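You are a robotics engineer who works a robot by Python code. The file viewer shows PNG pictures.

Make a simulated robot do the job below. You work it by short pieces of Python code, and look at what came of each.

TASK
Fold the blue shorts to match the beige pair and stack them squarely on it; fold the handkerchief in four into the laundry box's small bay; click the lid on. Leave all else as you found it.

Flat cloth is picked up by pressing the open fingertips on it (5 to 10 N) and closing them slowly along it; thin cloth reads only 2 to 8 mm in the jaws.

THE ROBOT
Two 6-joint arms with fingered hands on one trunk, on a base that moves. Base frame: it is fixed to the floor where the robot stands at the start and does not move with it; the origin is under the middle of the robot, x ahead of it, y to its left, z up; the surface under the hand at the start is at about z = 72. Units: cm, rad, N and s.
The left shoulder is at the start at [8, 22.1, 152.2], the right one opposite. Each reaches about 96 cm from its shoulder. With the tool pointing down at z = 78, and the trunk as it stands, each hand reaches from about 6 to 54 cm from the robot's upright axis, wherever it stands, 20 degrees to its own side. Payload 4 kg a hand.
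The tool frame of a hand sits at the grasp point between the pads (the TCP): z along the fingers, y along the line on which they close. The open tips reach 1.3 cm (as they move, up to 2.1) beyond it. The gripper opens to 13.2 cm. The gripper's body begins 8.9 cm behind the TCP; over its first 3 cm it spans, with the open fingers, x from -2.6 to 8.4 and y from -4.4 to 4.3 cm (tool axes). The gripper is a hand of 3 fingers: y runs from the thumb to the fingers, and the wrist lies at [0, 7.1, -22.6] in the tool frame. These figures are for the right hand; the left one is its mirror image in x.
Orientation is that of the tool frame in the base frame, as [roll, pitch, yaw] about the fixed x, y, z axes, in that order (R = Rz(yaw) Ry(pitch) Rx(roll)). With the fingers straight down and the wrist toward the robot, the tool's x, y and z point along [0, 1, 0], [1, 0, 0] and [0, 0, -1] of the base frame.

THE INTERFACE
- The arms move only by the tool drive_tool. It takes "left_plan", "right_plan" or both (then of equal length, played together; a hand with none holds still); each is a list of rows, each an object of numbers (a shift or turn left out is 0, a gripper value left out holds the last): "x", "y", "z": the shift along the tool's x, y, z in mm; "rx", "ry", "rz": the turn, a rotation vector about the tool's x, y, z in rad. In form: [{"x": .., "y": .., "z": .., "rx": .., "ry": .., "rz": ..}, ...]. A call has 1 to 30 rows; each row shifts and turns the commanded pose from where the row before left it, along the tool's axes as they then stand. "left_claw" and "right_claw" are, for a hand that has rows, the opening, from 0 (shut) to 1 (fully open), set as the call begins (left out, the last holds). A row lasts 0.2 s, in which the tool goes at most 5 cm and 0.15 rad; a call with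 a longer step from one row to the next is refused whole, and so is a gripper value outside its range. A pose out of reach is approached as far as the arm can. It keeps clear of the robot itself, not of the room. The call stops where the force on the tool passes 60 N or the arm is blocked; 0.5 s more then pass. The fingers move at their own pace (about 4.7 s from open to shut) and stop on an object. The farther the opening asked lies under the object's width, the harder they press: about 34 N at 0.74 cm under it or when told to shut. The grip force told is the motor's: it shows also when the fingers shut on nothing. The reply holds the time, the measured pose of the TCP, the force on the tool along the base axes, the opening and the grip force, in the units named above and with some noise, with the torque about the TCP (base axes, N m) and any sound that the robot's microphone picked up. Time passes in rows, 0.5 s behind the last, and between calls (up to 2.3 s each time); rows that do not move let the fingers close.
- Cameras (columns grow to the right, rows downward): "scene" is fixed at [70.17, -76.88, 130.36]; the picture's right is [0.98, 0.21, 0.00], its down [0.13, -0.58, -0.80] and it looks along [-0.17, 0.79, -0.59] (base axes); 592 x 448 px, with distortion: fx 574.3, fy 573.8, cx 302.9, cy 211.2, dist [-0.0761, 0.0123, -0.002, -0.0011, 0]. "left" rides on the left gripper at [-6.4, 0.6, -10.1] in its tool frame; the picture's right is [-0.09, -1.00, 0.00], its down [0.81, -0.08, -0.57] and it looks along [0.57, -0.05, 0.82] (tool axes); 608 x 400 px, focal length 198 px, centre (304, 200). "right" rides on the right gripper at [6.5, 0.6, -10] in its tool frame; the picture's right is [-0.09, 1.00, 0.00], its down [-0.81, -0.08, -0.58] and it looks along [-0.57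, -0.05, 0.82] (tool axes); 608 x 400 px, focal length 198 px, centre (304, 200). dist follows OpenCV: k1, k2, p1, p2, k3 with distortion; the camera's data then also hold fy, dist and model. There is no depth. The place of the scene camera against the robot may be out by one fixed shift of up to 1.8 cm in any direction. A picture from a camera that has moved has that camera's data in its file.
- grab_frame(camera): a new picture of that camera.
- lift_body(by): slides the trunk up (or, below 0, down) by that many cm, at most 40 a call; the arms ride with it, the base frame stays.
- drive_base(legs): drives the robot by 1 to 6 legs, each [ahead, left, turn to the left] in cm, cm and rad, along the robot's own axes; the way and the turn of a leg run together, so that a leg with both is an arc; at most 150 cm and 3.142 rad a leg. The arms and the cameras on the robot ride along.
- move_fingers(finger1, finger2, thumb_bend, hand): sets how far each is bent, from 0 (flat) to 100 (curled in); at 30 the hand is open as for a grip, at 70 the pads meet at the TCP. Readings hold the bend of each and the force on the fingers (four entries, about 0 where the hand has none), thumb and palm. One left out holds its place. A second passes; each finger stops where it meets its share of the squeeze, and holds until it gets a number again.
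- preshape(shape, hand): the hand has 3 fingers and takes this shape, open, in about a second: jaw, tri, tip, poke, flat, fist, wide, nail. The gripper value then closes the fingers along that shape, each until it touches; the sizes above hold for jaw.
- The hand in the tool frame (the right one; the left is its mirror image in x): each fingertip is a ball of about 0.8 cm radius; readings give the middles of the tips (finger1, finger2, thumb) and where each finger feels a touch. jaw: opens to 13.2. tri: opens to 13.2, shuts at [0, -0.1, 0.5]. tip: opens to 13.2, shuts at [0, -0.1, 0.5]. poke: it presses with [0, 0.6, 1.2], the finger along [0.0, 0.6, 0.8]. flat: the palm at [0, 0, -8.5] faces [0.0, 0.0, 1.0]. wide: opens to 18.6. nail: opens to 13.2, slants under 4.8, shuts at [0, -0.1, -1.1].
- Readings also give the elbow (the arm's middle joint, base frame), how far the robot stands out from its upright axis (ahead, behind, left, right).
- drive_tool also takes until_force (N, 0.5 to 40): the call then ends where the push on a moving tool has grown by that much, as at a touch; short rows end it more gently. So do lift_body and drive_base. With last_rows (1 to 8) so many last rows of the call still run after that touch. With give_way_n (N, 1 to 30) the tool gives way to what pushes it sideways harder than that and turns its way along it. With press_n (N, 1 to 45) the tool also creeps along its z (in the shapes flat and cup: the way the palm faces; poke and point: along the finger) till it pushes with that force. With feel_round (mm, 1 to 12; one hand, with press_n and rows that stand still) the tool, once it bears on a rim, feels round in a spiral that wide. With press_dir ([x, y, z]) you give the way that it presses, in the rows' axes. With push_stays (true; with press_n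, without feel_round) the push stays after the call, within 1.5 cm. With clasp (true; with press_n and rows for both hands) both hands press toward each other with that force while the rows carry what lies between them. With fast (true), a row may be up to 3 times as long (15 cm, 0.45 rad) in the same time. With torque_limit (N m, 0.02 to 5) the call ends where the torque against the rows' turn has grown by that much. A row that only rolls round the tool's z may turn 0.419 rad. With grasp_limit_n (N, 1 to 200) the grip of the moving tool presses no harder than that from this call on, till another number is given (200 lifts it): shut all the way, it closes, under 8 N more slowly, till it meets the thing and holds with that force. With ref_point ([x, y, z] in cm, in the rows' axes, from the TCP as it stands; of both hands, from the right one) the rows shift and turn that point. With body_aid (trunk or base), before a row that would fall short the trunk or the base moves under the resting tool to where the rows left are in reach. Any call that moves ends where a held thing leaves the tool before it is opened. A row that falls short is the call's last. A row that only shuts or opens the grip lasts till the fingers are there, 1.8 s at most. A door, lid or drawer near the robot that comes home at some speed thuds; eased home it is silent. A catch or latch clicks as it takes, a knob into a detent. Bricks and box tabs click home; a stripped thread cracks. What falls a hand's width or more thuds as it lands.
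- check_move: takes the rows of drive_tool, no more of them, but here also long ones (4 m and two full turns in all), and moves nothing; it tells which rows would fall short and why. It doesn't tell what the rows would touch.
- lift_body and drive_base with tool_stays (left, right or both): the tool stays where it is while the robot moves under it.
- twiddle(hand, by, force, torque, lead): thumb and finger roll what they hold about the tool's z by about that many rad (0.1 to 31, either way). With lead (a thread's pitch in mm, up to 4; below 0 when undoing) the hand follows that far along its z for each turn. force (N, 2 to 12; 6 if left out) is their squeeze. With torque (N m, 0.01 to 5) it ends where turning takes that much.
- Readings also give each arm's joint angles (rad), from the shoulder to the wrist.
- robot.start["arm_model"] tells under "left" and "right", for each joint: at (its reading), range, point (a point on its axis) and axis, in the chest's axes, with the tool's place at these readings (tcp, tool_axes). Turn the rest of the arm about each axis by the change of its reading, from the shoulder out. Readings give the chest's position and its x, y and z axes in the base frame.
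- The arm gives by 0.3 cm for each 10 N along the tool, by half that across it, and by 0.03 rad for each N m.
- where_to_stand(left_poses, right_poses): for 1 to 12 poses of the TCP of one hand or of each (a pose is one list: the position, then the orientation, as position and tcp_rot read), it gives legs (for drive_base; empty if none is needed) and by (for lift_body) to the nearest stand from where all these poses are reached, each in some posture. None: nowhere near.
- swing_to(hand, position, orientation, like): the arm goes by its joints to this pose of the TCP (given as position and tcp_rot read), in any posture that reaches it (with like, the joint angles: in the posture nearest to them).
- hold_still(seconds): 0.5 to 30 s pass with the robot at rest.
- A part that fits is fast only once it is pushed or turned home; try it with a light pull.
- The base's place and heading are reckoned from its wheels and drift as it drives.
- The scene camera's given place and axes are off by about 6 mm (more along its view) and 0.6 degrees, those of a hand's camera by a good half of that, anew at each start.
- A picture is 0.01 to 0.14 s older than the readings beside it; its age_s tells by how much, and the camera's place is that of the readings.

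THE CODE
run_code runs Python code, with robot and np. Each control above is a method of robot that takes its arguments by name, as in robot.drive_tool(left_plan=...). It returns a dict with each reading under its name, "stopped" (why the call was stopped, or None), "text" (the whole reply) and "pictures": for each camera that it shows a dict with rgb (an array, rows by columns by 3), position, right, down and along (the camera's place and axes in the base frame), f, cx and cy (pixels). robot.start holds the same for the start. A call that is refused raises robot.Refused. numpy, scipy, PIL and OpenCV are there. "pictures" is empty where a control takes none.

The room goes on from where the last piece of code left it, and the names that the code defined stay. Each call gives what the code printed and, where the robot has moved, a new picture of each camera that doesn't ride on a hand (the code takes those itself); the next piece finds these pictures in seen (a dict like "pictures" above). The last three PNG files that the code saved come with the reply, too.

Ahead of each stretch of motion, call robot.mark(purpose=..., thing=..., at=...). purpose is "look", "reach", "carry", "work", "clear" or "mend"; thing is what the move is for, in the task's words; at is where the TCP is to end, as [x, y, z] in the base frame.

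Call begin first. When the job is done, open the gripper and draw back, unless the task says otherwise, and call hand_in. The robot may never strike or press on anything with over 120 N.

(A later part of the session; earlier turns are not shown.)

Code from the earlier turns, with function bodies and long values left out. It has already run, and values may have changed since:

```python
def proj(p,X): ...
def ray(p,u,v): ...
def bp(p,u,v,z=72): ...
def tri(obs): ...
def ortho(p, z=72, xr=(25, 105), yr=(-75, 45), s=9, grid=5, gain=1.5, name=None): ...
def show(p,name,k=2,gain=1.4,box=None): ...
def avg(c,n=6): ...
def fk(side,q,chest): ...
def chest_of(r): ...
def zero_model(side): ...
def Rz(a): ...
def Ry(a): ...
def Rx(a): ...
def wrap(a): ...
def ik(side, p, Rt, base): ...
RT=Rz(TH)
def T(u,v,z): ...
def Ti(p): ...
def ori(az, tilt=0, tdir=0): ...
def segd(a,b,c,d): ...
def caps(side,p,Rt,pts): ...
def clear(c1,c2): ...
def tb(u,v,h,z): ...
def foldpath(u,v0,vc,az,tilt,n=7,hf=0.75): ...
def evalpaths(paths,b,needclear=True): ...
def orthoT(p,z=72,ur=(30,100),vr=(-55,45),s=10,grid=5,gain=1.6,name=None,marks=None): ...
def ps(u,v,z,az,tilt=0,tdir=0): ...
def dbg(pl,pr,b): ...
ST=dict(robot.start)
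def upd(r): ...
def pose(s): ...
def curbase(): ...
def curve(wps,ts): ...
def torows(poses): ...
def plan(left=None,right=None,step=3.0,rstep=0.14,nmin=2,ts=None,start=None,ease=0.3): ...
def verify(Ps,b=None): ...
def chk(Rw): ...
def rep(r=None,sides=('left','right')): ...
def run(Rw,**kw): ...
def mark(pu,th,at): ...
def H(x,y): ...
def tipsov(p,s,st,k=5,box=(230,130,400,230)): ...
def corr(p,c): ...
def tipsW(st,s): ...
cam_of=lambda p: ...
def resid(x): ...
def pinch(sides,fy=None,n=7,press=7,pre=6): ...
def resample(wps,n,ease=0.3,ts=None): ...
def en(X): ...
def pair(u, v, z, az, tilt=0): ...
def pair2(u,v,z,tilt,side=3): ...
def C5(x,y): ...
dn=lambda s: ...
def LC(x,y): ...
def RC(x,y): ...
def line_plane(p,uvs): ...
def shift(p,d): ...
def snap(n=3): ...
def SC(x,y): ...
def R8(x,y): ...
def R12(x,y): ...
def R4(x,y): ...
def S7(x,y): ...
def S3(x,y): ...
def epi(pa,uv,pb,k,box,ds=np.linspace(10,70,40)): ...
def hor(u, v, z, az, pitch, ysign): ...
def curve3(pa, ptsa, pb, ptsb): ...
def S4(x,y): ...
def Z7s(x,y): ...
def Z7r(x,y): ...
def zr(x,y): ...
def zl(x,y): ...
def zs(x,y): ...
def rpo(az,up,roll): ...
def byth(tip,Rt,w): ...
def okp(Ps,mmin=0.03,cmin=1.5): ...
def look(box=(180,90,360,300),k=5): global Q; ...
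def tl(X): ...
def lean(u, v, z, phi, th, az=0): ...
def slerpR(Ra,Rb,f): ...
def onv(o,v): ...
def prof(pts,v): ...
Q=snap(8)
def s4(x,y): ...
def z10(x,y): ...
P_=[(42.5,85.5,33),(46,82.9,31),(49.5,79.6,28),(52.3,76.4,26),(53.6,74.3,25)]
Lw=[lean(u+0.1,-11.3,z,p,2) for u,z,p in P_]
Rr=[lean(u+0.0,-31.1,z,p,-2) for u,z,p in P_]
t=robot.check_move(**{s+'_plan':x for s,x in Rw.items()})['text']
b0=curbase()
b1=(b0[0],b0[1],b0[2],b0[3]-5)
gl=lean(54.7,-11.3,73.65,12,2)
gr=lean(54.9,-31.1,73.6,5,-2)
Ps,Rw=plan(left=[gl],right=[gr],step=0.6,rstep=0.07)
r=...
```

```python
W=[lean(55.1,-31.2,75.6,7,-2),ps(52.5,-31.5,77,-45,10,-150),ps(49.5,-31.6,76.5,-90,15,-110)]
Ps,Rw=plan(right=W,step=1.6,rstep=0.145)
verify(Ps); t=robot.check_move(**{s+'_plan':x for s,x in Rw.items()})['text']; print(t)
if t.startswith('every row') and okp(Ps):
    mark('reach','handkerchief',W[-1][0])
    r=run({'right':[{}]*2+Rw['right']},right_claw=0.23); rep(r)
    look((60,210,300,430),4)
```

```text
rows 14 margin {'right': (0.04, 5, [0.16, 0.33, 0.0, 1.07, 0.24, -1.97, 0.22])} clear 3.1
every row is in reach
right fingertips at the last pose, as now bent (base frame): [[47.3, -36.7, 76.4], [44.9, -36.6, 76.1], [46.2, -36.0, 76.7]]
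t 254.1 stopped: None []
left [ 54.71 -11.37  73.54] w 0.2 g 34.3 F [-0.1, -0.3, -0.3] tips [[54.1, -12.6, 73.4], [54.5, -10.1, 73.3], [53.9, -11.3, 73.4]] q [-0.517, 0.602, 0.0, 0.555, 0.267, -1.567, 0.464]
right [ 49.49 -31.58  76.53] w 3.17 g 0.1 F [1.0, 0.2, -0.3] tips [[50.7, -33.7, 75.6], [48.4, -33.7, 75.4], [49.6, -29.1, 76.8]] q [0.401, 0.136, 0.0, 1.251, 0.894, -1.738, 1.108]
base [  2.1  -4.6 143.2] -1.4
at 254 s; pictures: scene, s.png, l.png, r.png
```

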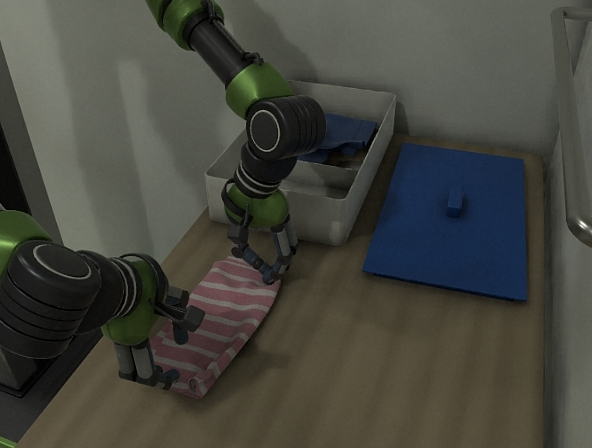

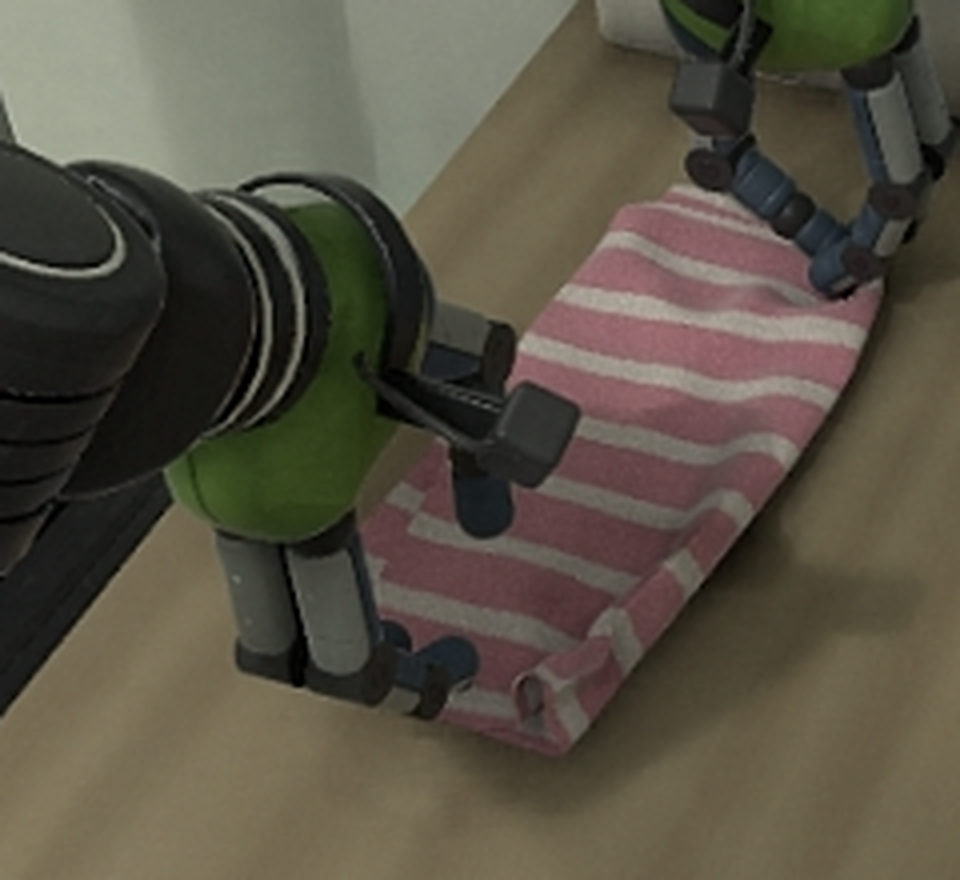

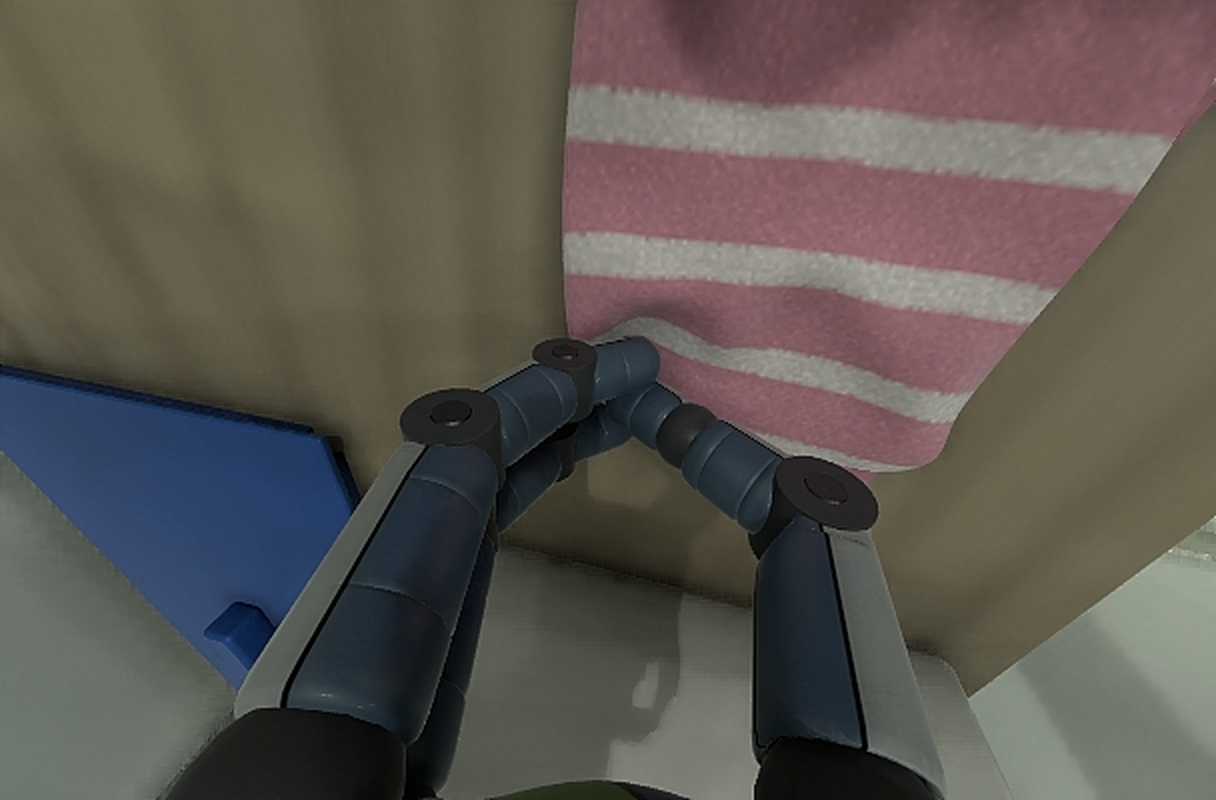

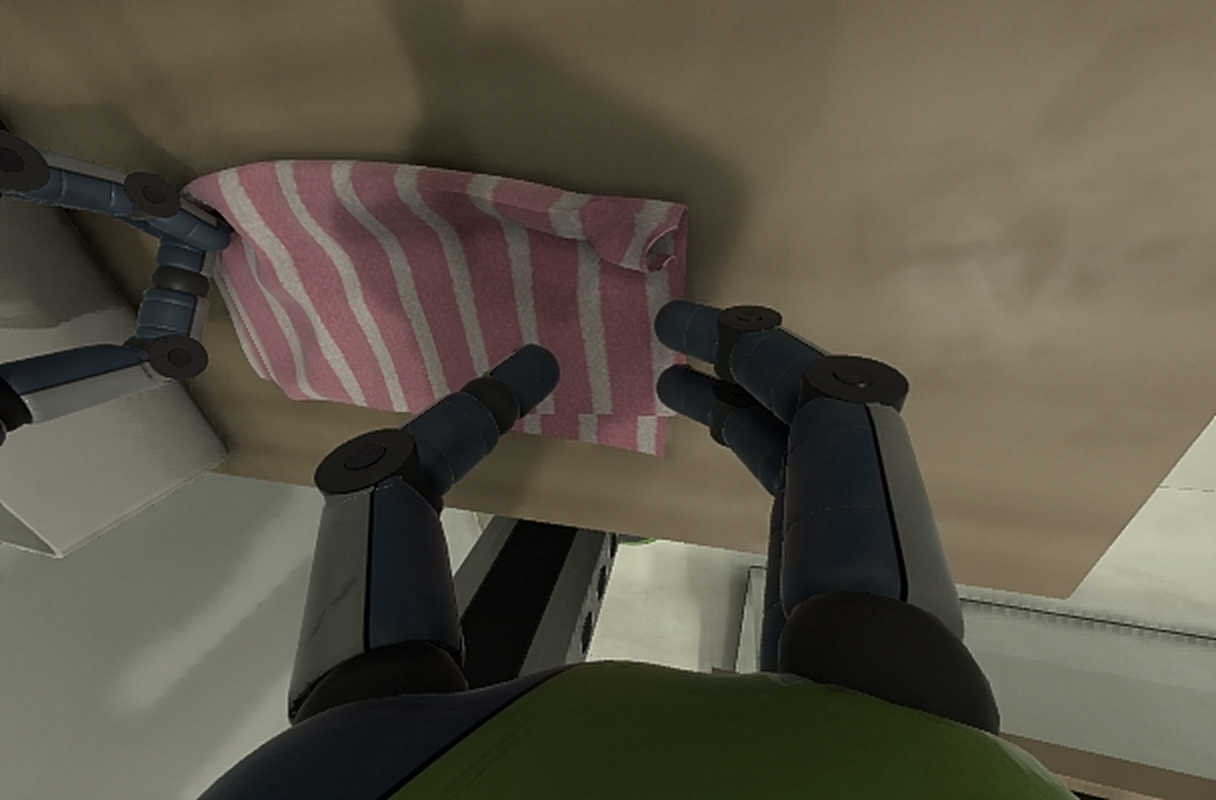

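```python
Q=snap(8)
show(Q['right'],'r.png',8,1.7,(260,90,370,240))
orthoT(Q['right'],72.25,(40,58),(-37,-6),34,1,1.6,'o.png')
for nme,p in [('C4',(664,457)),('low edge at top edge',(666,417)),('C1',(684,416)),('top edge',(686,360)),('top edge',(686,290)),('fold',(687,207))]:
    print(nme,np.round(Ti(bp(Q['right'],*H(*p),72.2)),2))
```

```text
C4 [ 42.8  -32.63  72.2 ]
low edge at top edge [ 45.12 -32.75  72.2 ]
C1 [ 45.24 -33.56  72.2 ]
top edge [ 47.98 -33.61  72.2 ]
top edge [ 50.85 -33.57  72.2 ]
fold [ 53.67 -33.57  72.2 ]
at 254 s; pictures: r.png, o.png
```

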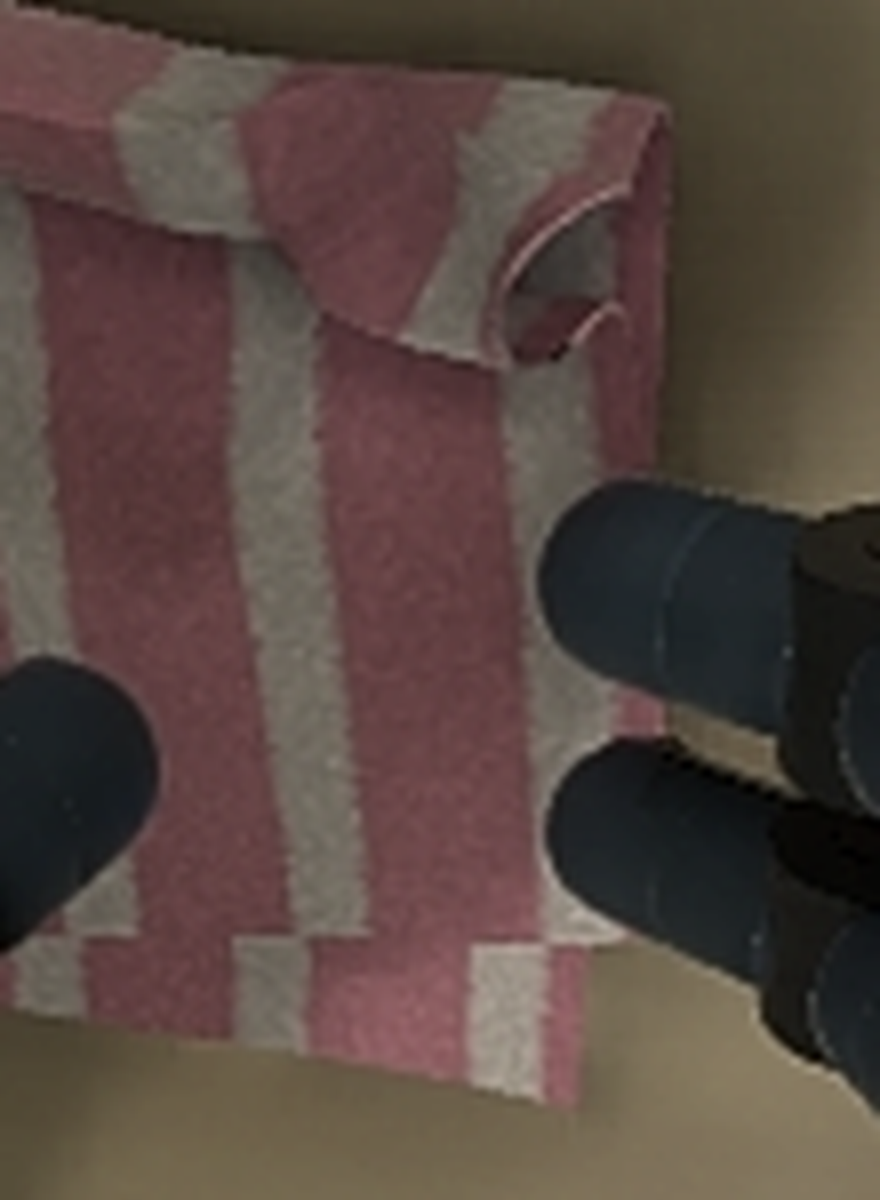

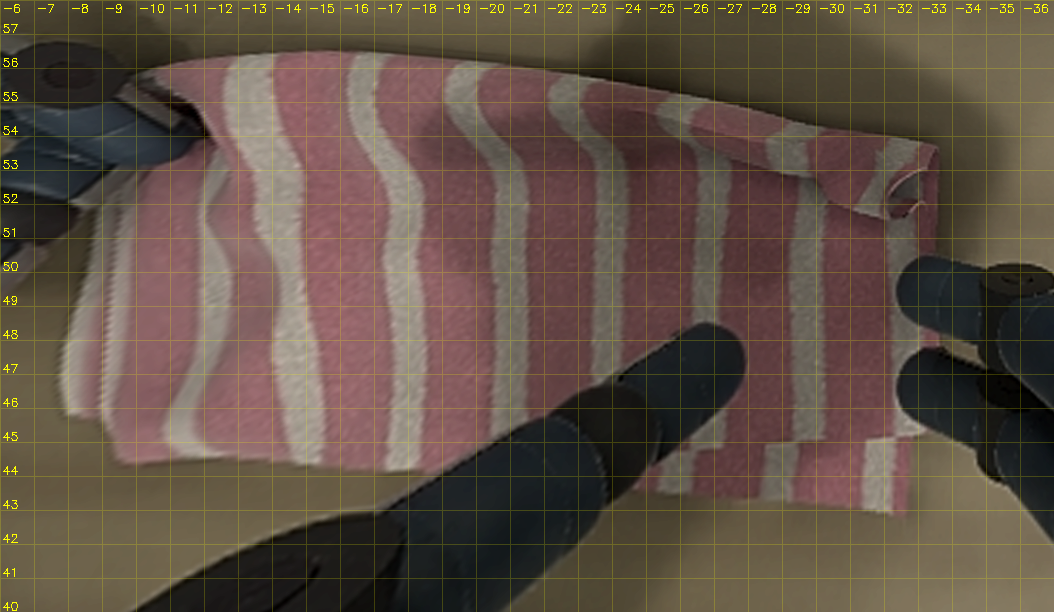

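```python
Rd=ori(-90,14,-122); ft=np.array(ST['right_fingertips']); print(ft)
def byf(tip,R_): return (T(*tip)-R_@ft[1],R_)
g0=byf((46.3,-33.38,73.55),Rd)
Ps,Rw=plan(right=[byf((46.9,-33.45,74.5),Rd),g0],step=1.0,rstep=0.08); verify(Ps)
mark('reach','handkerchief',g0[0])
r=run(Rw); rep(r,['right'])
F0=np.array(ST['right_ft_force'])
dn=Rd.T@np.array([0,0,-1.])*1.3
mark('work','handkerchief',byf((44,-33.1,73),Rd)[0])
r=upd(robot.drive_tool(right_plan=[dict(x=dn[0],y=dn[1],z=dn[2])]*5,until_force=3)); rep(r,['right'])
Q=snap(3); show(Q['right'],'r.png',6,1.7,(230,60,400,260))
```

```text
[[ 1.18  2.3   0.44]
 [-1.19  2.3   0.49]
 [ 0.05 -2.46  0.41]]
rows 4 margin {'right': (0.28, 0, [0.4, 0.14, 0.0, 1.24, 0.89, -1.73, 1.11])} clear 10.4
t 255.3 stopped: None []
right [ 47.4  -31.35  74.67] w 3.17 g 0.0 F [1.1, 0.2, 0.2] tips [[48.6, -33.5, 73.9], [46.3, -33.5, 73.6], [47.5, -28.9, 74.8]] q [0.401, 0.059, 0.0, 1.306, 0.853, -1.682, 1.054]
base [  2.1  -4.6 143.2] -1.4
t 256.7 stopped: None []
right [ 47.36 -31.37  74.09] w 3.17 g 0.1 F [2.2, -0.1, 2.4] tips [[48.6, -33.5, 73.3], [46.2, -33.4, 73.0], [47.4, -28.9, 74.2]] q [0.401, 0.065, 0.0, 1.281, 0.852, -1.67, 1.04]
base [  2.   -4.6 143.2] -1.4
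at 257 s; pictures: scene, r.png
```

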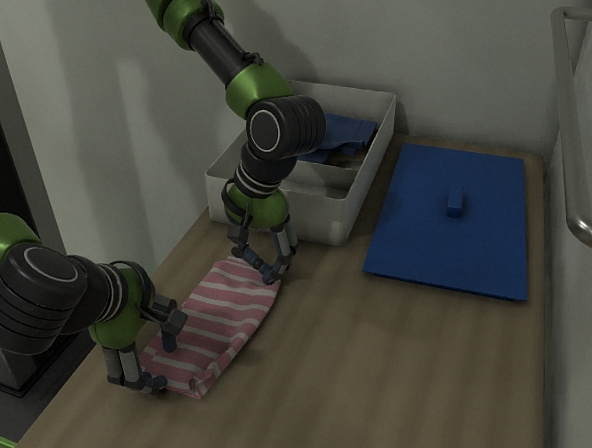

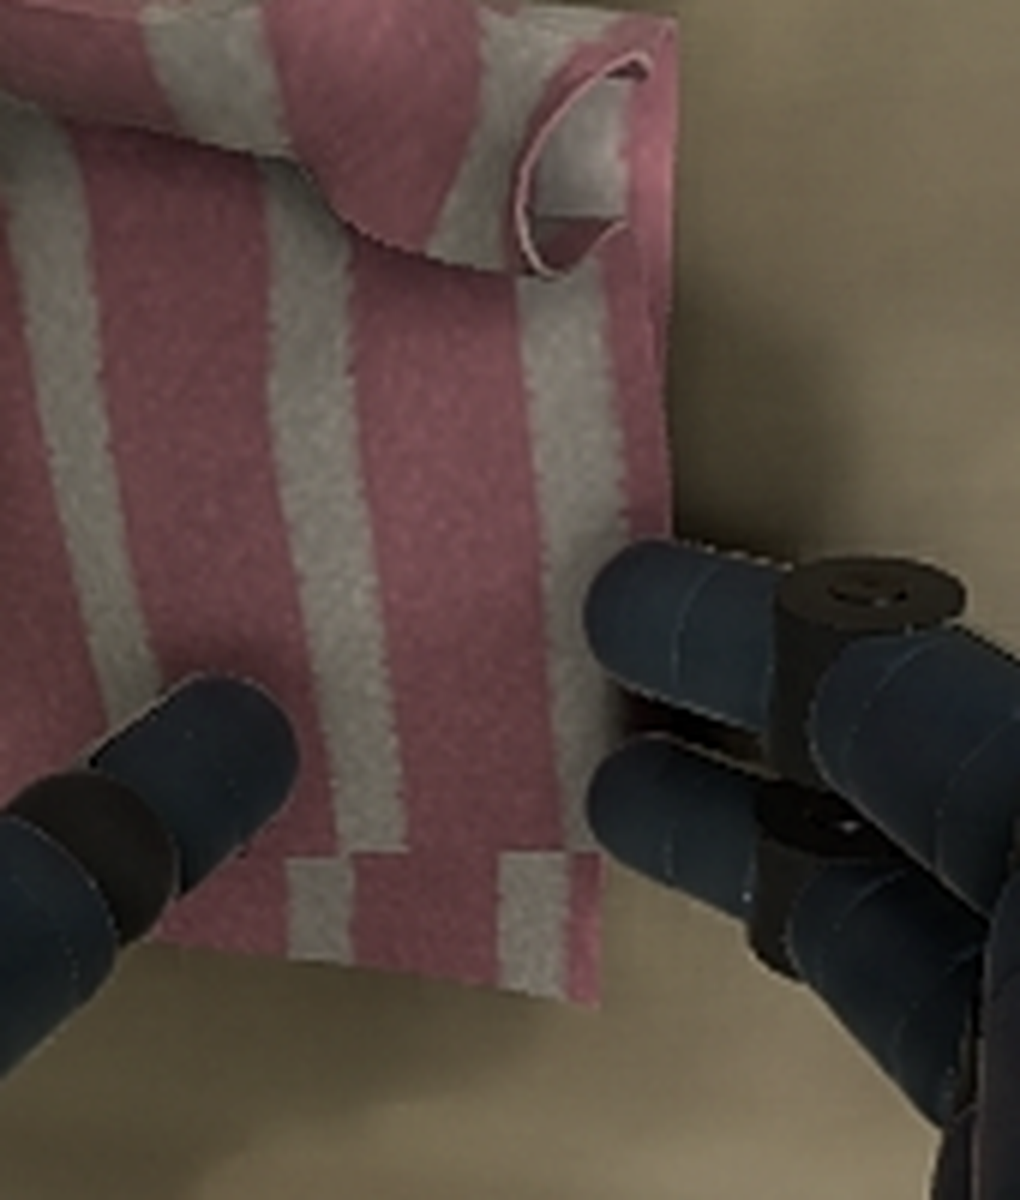

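```python
def rowW(side,d):
    v=pose(side)[1].T@(RT@np.array(d,float))*10; return dict(x=float(v[0]),y=float(v[1]),z=float(v[2]))
r=upd(robot.drive_tool(right_plan=[rowW('right',(-0.46,0.07,-0.012))]*5)); rep(r,['right'])
Q=snap(5); show(Q['right'],'r.png',4,1.7,(80,40,400,260))
orthoT(Q['right'],72.25,(39,58),(-37,-6),34,1,1.6,'o.png')
```

```text
t 258.2 stopped: None []
right [ 45.16 -31.08  74.05] w 3.15 g 0.1 F [1.6, -0.3, 5.2] tips [[46.4, -33.3, 73.3], [44.0, -33.1, 73.0], [45.2, -28.6, 74.1]] q [0.419, 0.005, 0.0, 1.349, 0.846, -1.688, 1.033]
base [  2.   -4.6 143.2] -1.4
at 258 s; pictures: scene, r.png, o.png
```

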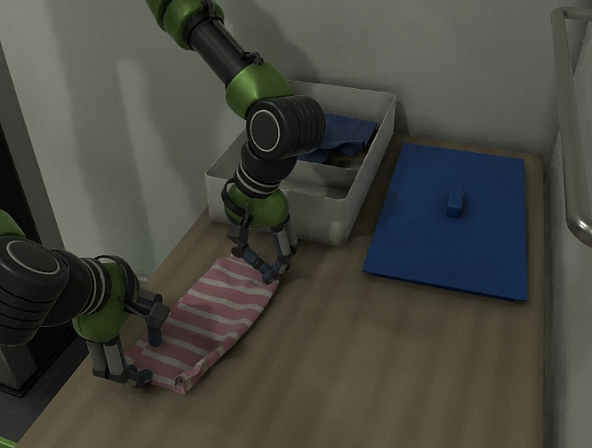

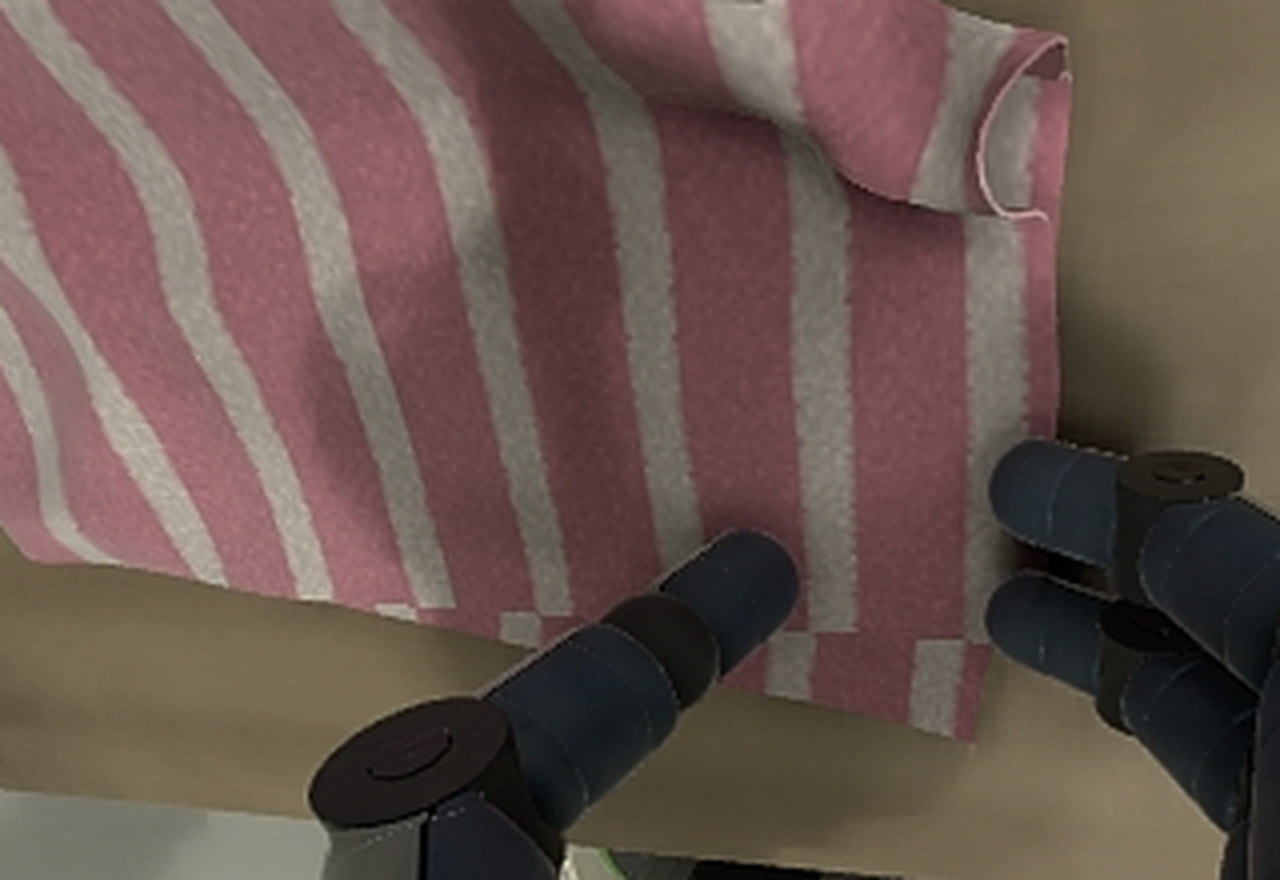

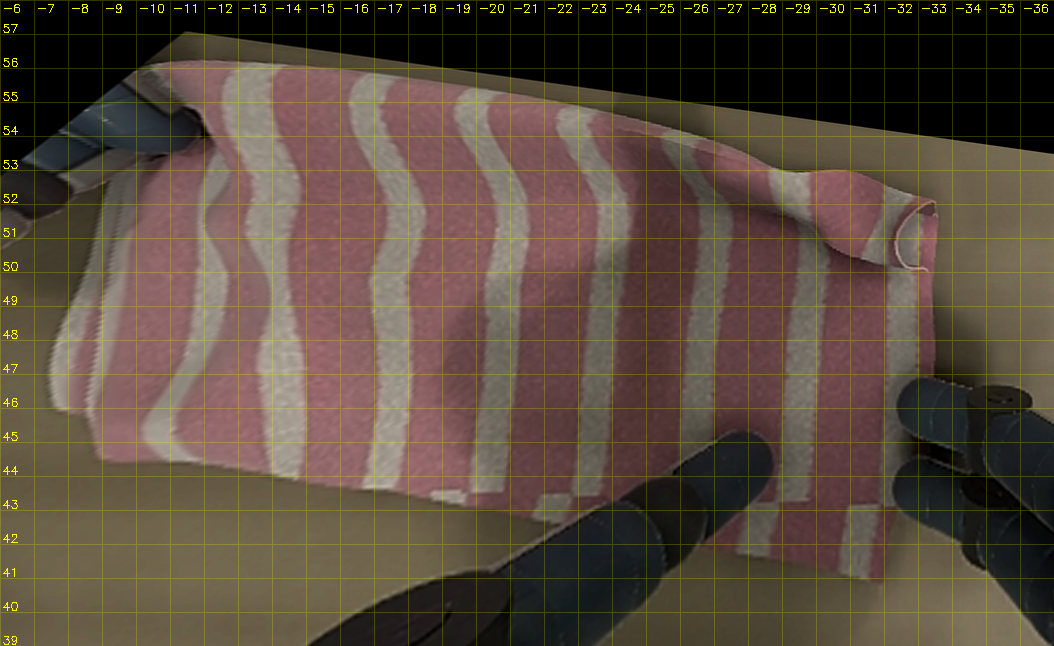

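```python
La=[lean(55.5,-11.3,74.2,15,2),lean(56.0,-11.2,75.2,19,2)]
Ps,Rw=plan(left=La,step=0.55,rstep=0.05); verify(Ps)
Lb=[lean(55,-9.5,82,30,2),lean(50,2,91,42,2),lean(42,20,97,50,0),lean(38,29,98,52,0)]
Rb_=[ps(45.6,-30.9,75.8,-90,13,-122),ps(46.5,-29,77.2,-92,10,-130),ps(48,-24.5,77.5,-94,6,-150),ps(48.8,-21.1,77.3,-95,3,180)]
Ps2,Rw2=plan(left=Lb,right=Rb_,step=4,rstep=0.12,start={'left':La[-1]}); verify(Ps2)
dbg([Lb[-1]],[ps(48.8,-21.1,73.4,-95,0,180)],curbase())
t=robot.check_move(left_plan=Rw['left']+Rw2['left'],right_plan=[{}]*len(Rw['left'])+Rw2['right'])['text']; print(t)
if t.startswith('every row') and okp(Ps) and okp(Ps2):
    mark('clear','handkerchief',La[-1][0])
    r=run(Rw,left_claw=0.2); rep(r,['left'])
    mark('reach','handkerchief',Rb_[-1][0])
    r=run(Rw2,right_claw=0.375); rep(r)
    look((60,210,300,430),4)
    orthoT(Q['right'],72.35,(39,58),(-37,-6),34,1,1.6,'l.png')
```

```text
rows 5 margin {'left': (0.15, 0, [-0.51, 0.62, 0.0, 0.51, 0.27, -1.55, 0.46])} clear 11.2
rows 17 margin {'left': (0.11, 16, [0.58, -0.52, 0.0, 2.45, 0.11, -1.76, -0.52]), 'right': (0.3, 3, [0.4, 0.0, 0.0, 1.41, 0.85, -1.71, 1.09])} clear 11.2
0 l [ 0.71 -0.5   2.45  0.13 -1.78 -0.64] m0.12 E[ -1.   8. 109.] r [ 0.01  0.06  1.32  0.71 -1.39  1.49] m0.62 E[ 15. -27. 106.] cl 26.5
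left hand would fall short: row 19, 20, 21, 22 (row 19: the arm would meet the robot's body; short by 0.8 cm and 0.0 rad; no clear posture reaches the last pose from here; it does with the base 10.0 cm ahead and 0.0 to the left; it does with the tool turned by [-0.157, 0.017, -0.209] rad about the base axes; with body_aid the robot looks for a place from which the rows are in reach)
left fingertips at the last pose, as now bent (base frame): [[40.2, 24.1, 97.4], [40.8, 26.4, 97.6], [40.1, 25.3, 97.3]]
right fingertips at the last pose, as now bent (base frame): [[47.2, -28.1, 76.7], [44.8, -27.6, 76.6], [46.8, -23.2, 76.8]]
at 258 s; pictures: scene
```

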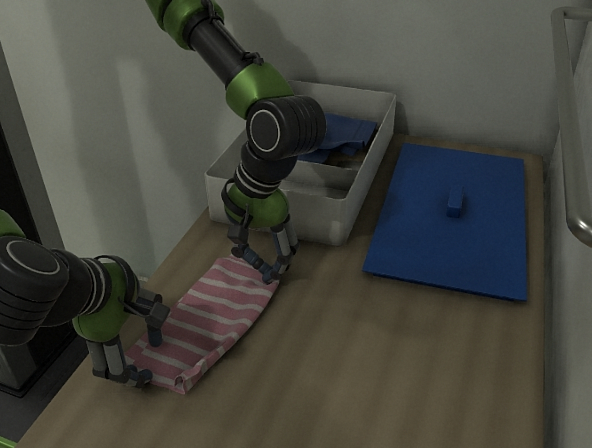

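```python
Lb=[lean(55.5,-9.5,82,30,2),lean(55,1,89.5,40,2),lean(55.5,17,93,46,0),lean(56,30,94,48,0)]
Ps2,Rw2=plan(left=Lb,right=Rb_,step=4,rstep=0.12,start={'left':La[-1]}); verify(Ps2)
dbg([Lb[-1]]*3,[ps(48.8,-21.1,73.4,-95,0,180),lean(60,6.9,87,32,0),lean(48.5,6.9,73.8,15,0)],curbase())
t=robot.check_move(left_plan=Rw['left']+Rw2['left'],right_plan=[{}]*len(Rw['left'])+Rw2['right'])['text']; print(t)
if t.startswith('every row') and okp(Ps) and okp(Ps2):
    mark('clear','handkerchief',La[-1][0])
    r=run(Rw,left_claw=0.2); rep(r,['left'])
    mark('reach','handkerchief',Rb_[-1][0])
    r=run(Rw2,right_claw=0.375); rep(r)
    look((60,210,300,430),4)
    orthoT(Q['right'],72.35,(39,58),(-37,-6),34,1,1.6,'l.png')
```

```text
rows 15 margin {'left': (0.16, 8, [-0.24, -0.04, 0.0, 1.93, 0.0, -1.84, 0.26]), 'right': (0.3, 2, [0.4, 0.0, 0.0, 1.39, 0.85, -1.7, 1.08])} clear 11.2
0 l [ 0.38 -0.03  1.96  0.05 -1.8  -0.34] m0.20 E[ 13.  18. 106.] r [ 0.01  0.06  1.32  0.71 -1.39  1.49] m0.62 E[ 15. -27. 106.] cl 32.2
1 l [ 0.38 -0.03  1.96  0.05 -1.8  -0.34] m0.20 E[ 13.  18. 106.] r [-0.67  0.52  1.09  0.08 -1.71  0.65] m0.29 E[ 27. -14. 113.] cl 7.5
2 l [ 0.38 -0.03  1.96  0.05 -1.8  -0.34] m0.20 E[ 13.  18. 106.] r [-0.72  0.51  0.72  0.27 -1.57  0.65] m0.36 E[ 26. -13. 112.] cl 8.3
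every row is in reach
left fingertips at the last pose, as now bent (base frame): [[58.2, 23.3, 93.4], [58.7, 25.7, 93.6], [58.1, 24.5, 93.3]]
right fingertips at the last pose, as now bent (base frame): [[47.2, -28.1, 76.7], [44.8, -27.5, 76.6], [46.8, -23.1, 76.8]]
t 259.7 stopped: None []
left [ 55.97 -11.18  75.25] w 2.73 g 0.0 F [0.1, -1.0, -1.8] tips [[58.1, -12.3, 75.5], [58.2, -10.0, 75.5], [54.0, -11.2, 74.1]] q [-0.529, 0.49, 0.0, 0.806, 0.215, -1.6, 0.506]
base [  2.   -4.6 143.2] -1.4
t 263.8 stopped: None []
left [56.04 30.12 93.91] w 2.73 g 0.1 F [-0.8, -0.6, -0.9] tips [[57.8, 29.0, 95.2], [57.8, 31.3, 95.2], [54.9, 30.1, 92.0]] q [0.384, -0.031, 0.0, 1.97, 0.052, -1.81, -0.34]
right [ 48.68 -20.88  77.18] w 4.97 g 0.0 F [1.0, 0.5, 0.3] tips [[49.6, -24.2, 76.7], [47.2, -24.1, 76.6], [49.1, -17.5, 76.8]] q [0.01, -0.007, 0.0, 1.513, 0.71, -1.443, 1.532]
base [  2.   -4.4 143.2] -1.4
at 264 s; pictures: scene, s.png, r.png, l.png
```

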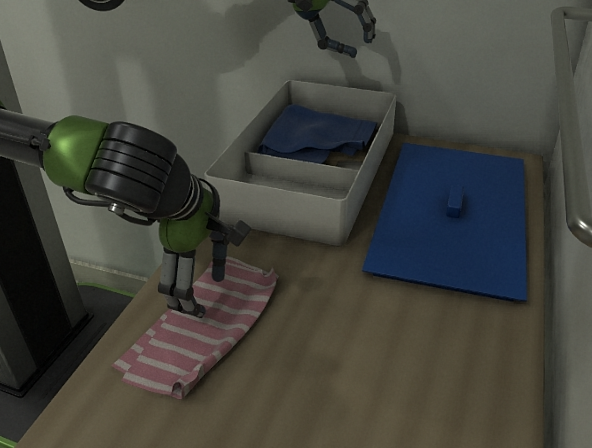

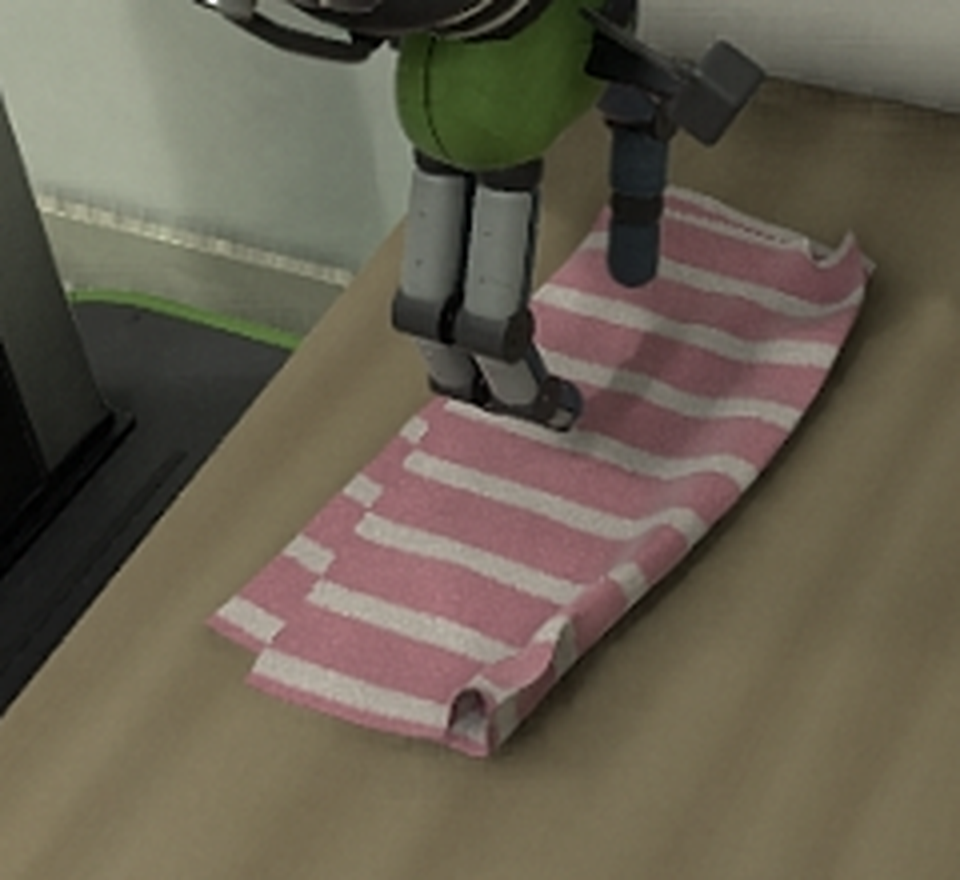

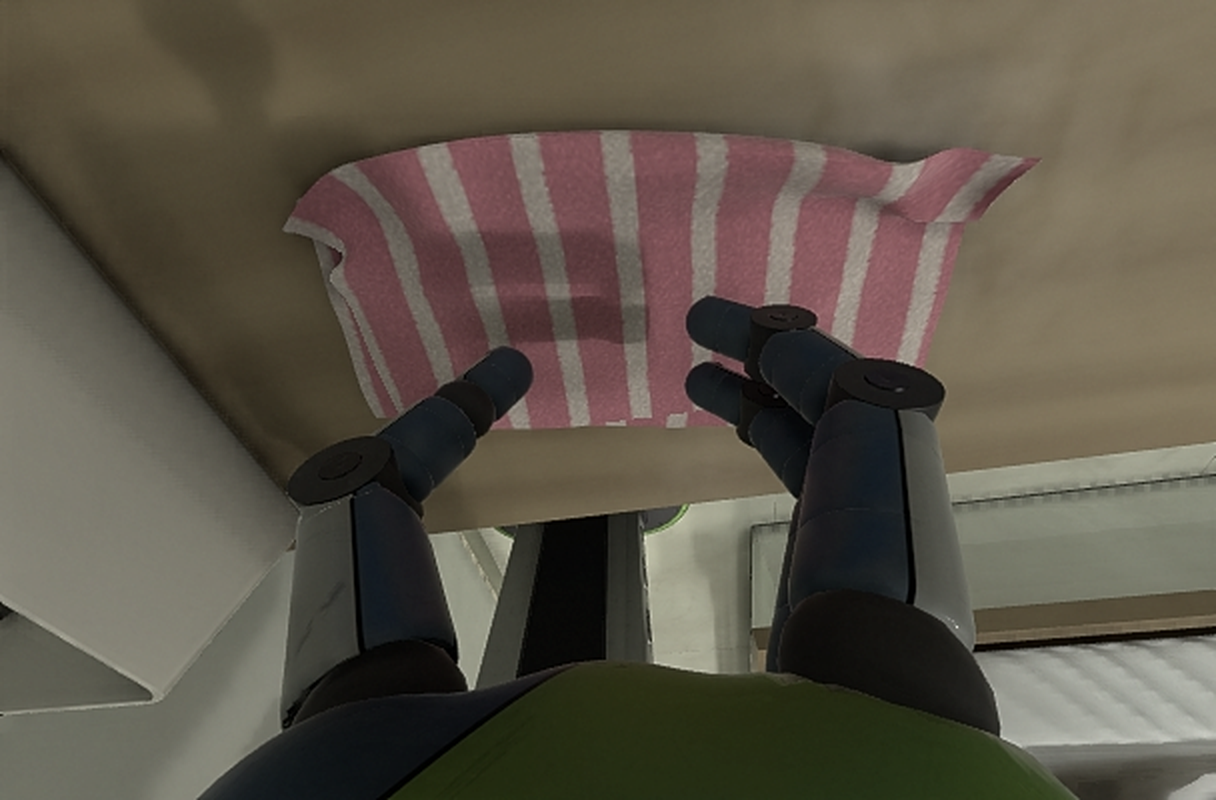

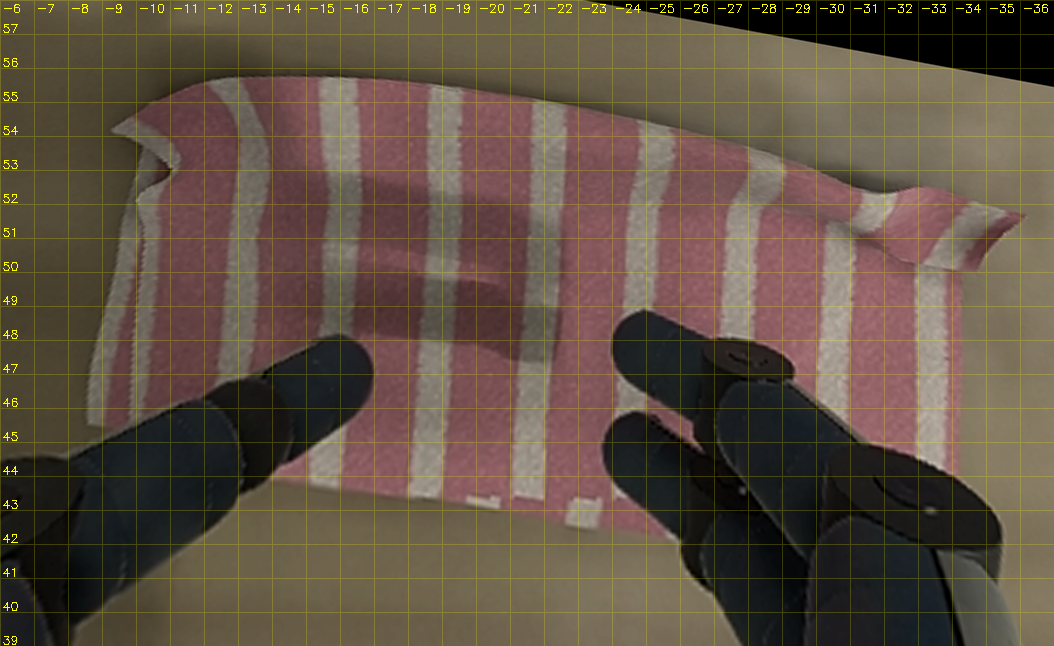

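```python
import inspect
Q=snap(3)
rep()
show(Q['scene'],'s.png',2,1.4)
show(Q['right'],'r.png',2,1.5)
orthoT(Q['scene'],72.4,(35,70),(-42,18),15,5,1.5,'o.png')
```

```text
left [56.04 30.12 93.91] w 2.73 g 0.1 F [-0.8, -0.6, -0.9] tips [[57.8, 29.0, 95.2], [57.8, 31.3, 95.2], [54.9, 30.1, 92.0]] q [0.384, -0.031, 0.0, 1.97, 0.052, -1.81, -0.34]
right [ 48.68 -20.88  77.18] w 4.97 g 0.0 F [1.0, 0.5, 0.3] tips [[49.6, -24.2, 76.7], [47.2, -24.1, 76.6], [49.1, -17.5, 76.8]] q [0.01, -0.007, 0.0, 1.513, 0.71, -1.443, 1.532]
base [  2.   -4.4 143.2] -1.4
at 264 s; pictures: s.png, r.png, o.png
```

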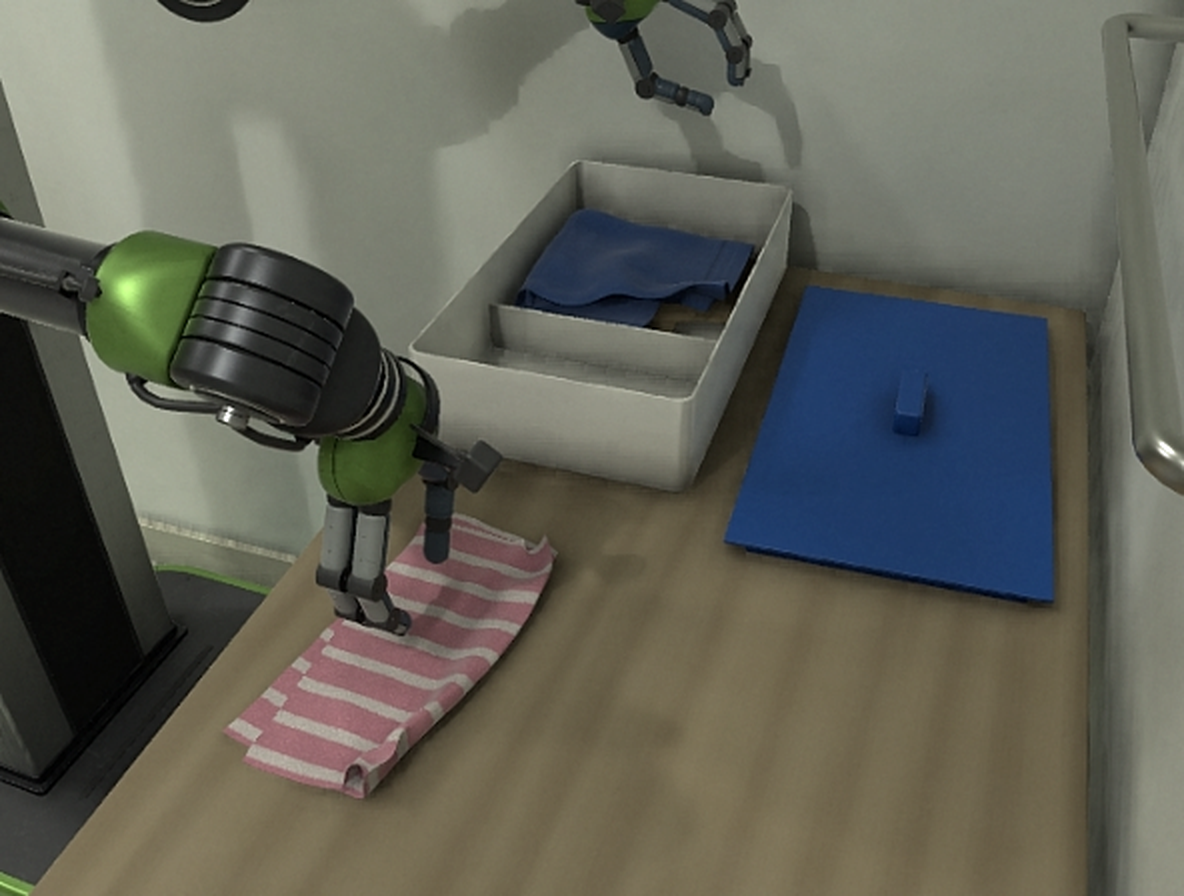

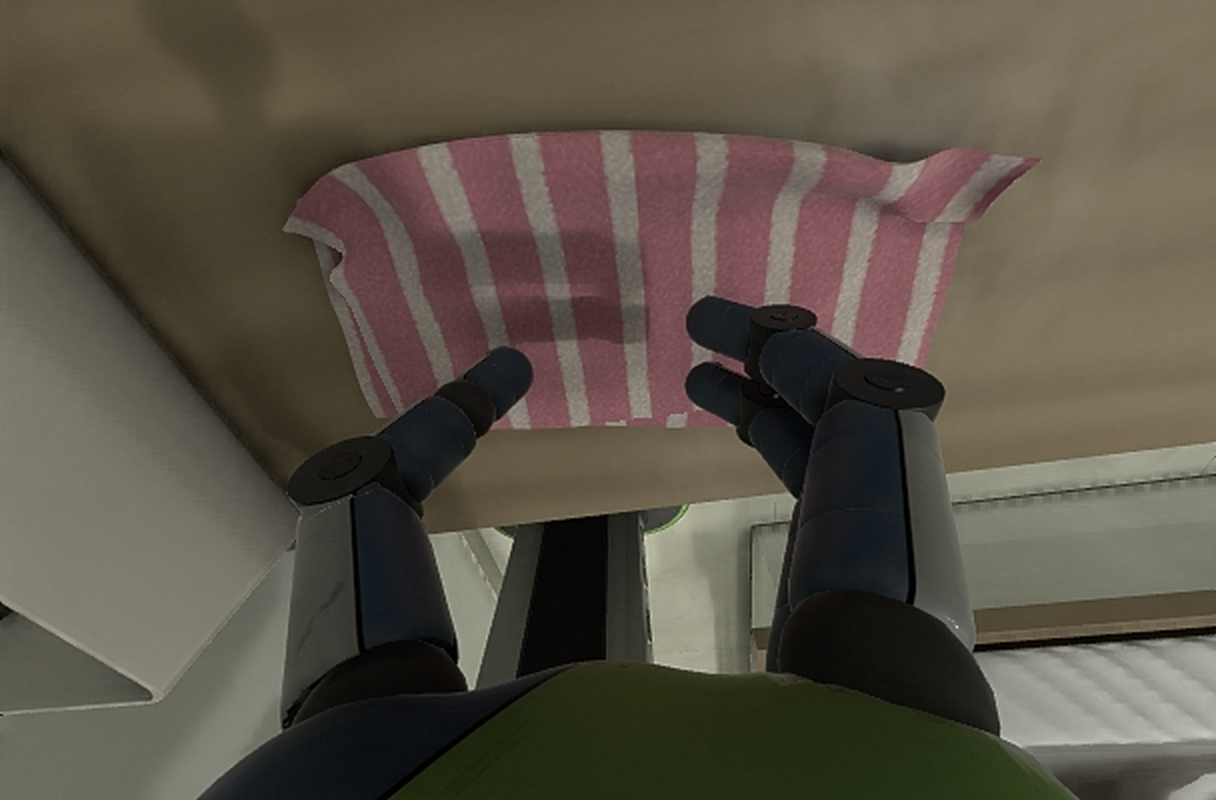

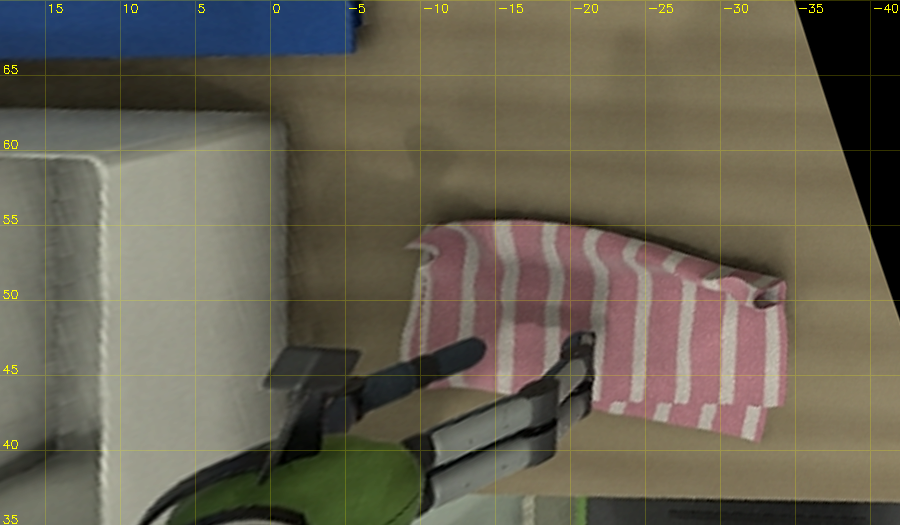

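```python
tgt=ps(48.8,-21.5,74.2,-94,2,180)
Ps,Rw=plan(right=[tgt],step=1.2); verify(Ps)
if okp(Ps):
    mark('reach','handkerchief',tgt[0])
    r=run(Rw); rep(r,('right',))
    mark('work','handkerchief',T(48.8,-21.5,73.7))
    r=pinch(('right',),pre=4,n=9)
    look((60,210,330,420),4)
```

```text
rows 3 margin {'right': (0.57, 0, [0.01, -0.0, 0.0, 1.5, 0.71, -1.44, 1.53])} clear 32.2
t 264.8 stopped: None []
right [ 48.76 -21.53  74.21] w 4.97 g 0.1 F [0.4, 0.2, 0.3] tips [[49.7, -24.9, 73.8], [47.3, -24.7, 73.7], [49.1, -18.2, 73.8]] q [0.024, 0.031, 0.0, 1.384, 0.709, -1.414, 1.461]
base [  2.   -4.4 143.2] -1.4
t 265.9 stopped: None []
right [ 48.8  -21.56  73.53] w 5.03 g 0.1 F [0.5, 0.0, 7.2] tips [[49.8, -24.9, 73.1], [47.4, -24.8, 73.0], [49.1, -18.2, 73.1]] q [0.023, 0.04, 0.0, 1.353, 0.709, -1.395, 1.449]
base [  1.9  -4.4 143.2] -1.4
t 270.7 stopped: None []
right [ 48.88 -21.54  73.53] w 0.0 g 34.0 F [1.4, -0.2, 6.6] tips [[50.1, -22.1, 73.1], [47.7, -22.1, 73.0], [48.9, -20.6, 73.2]] q [0.024, 0.04, 0.0, 1.353, 0.71, -1.396, 1.445]
base [  1.9  -4.4 143.2] -1.4
at 271 s; pictures: scene, s.png, l.png, r.png
```

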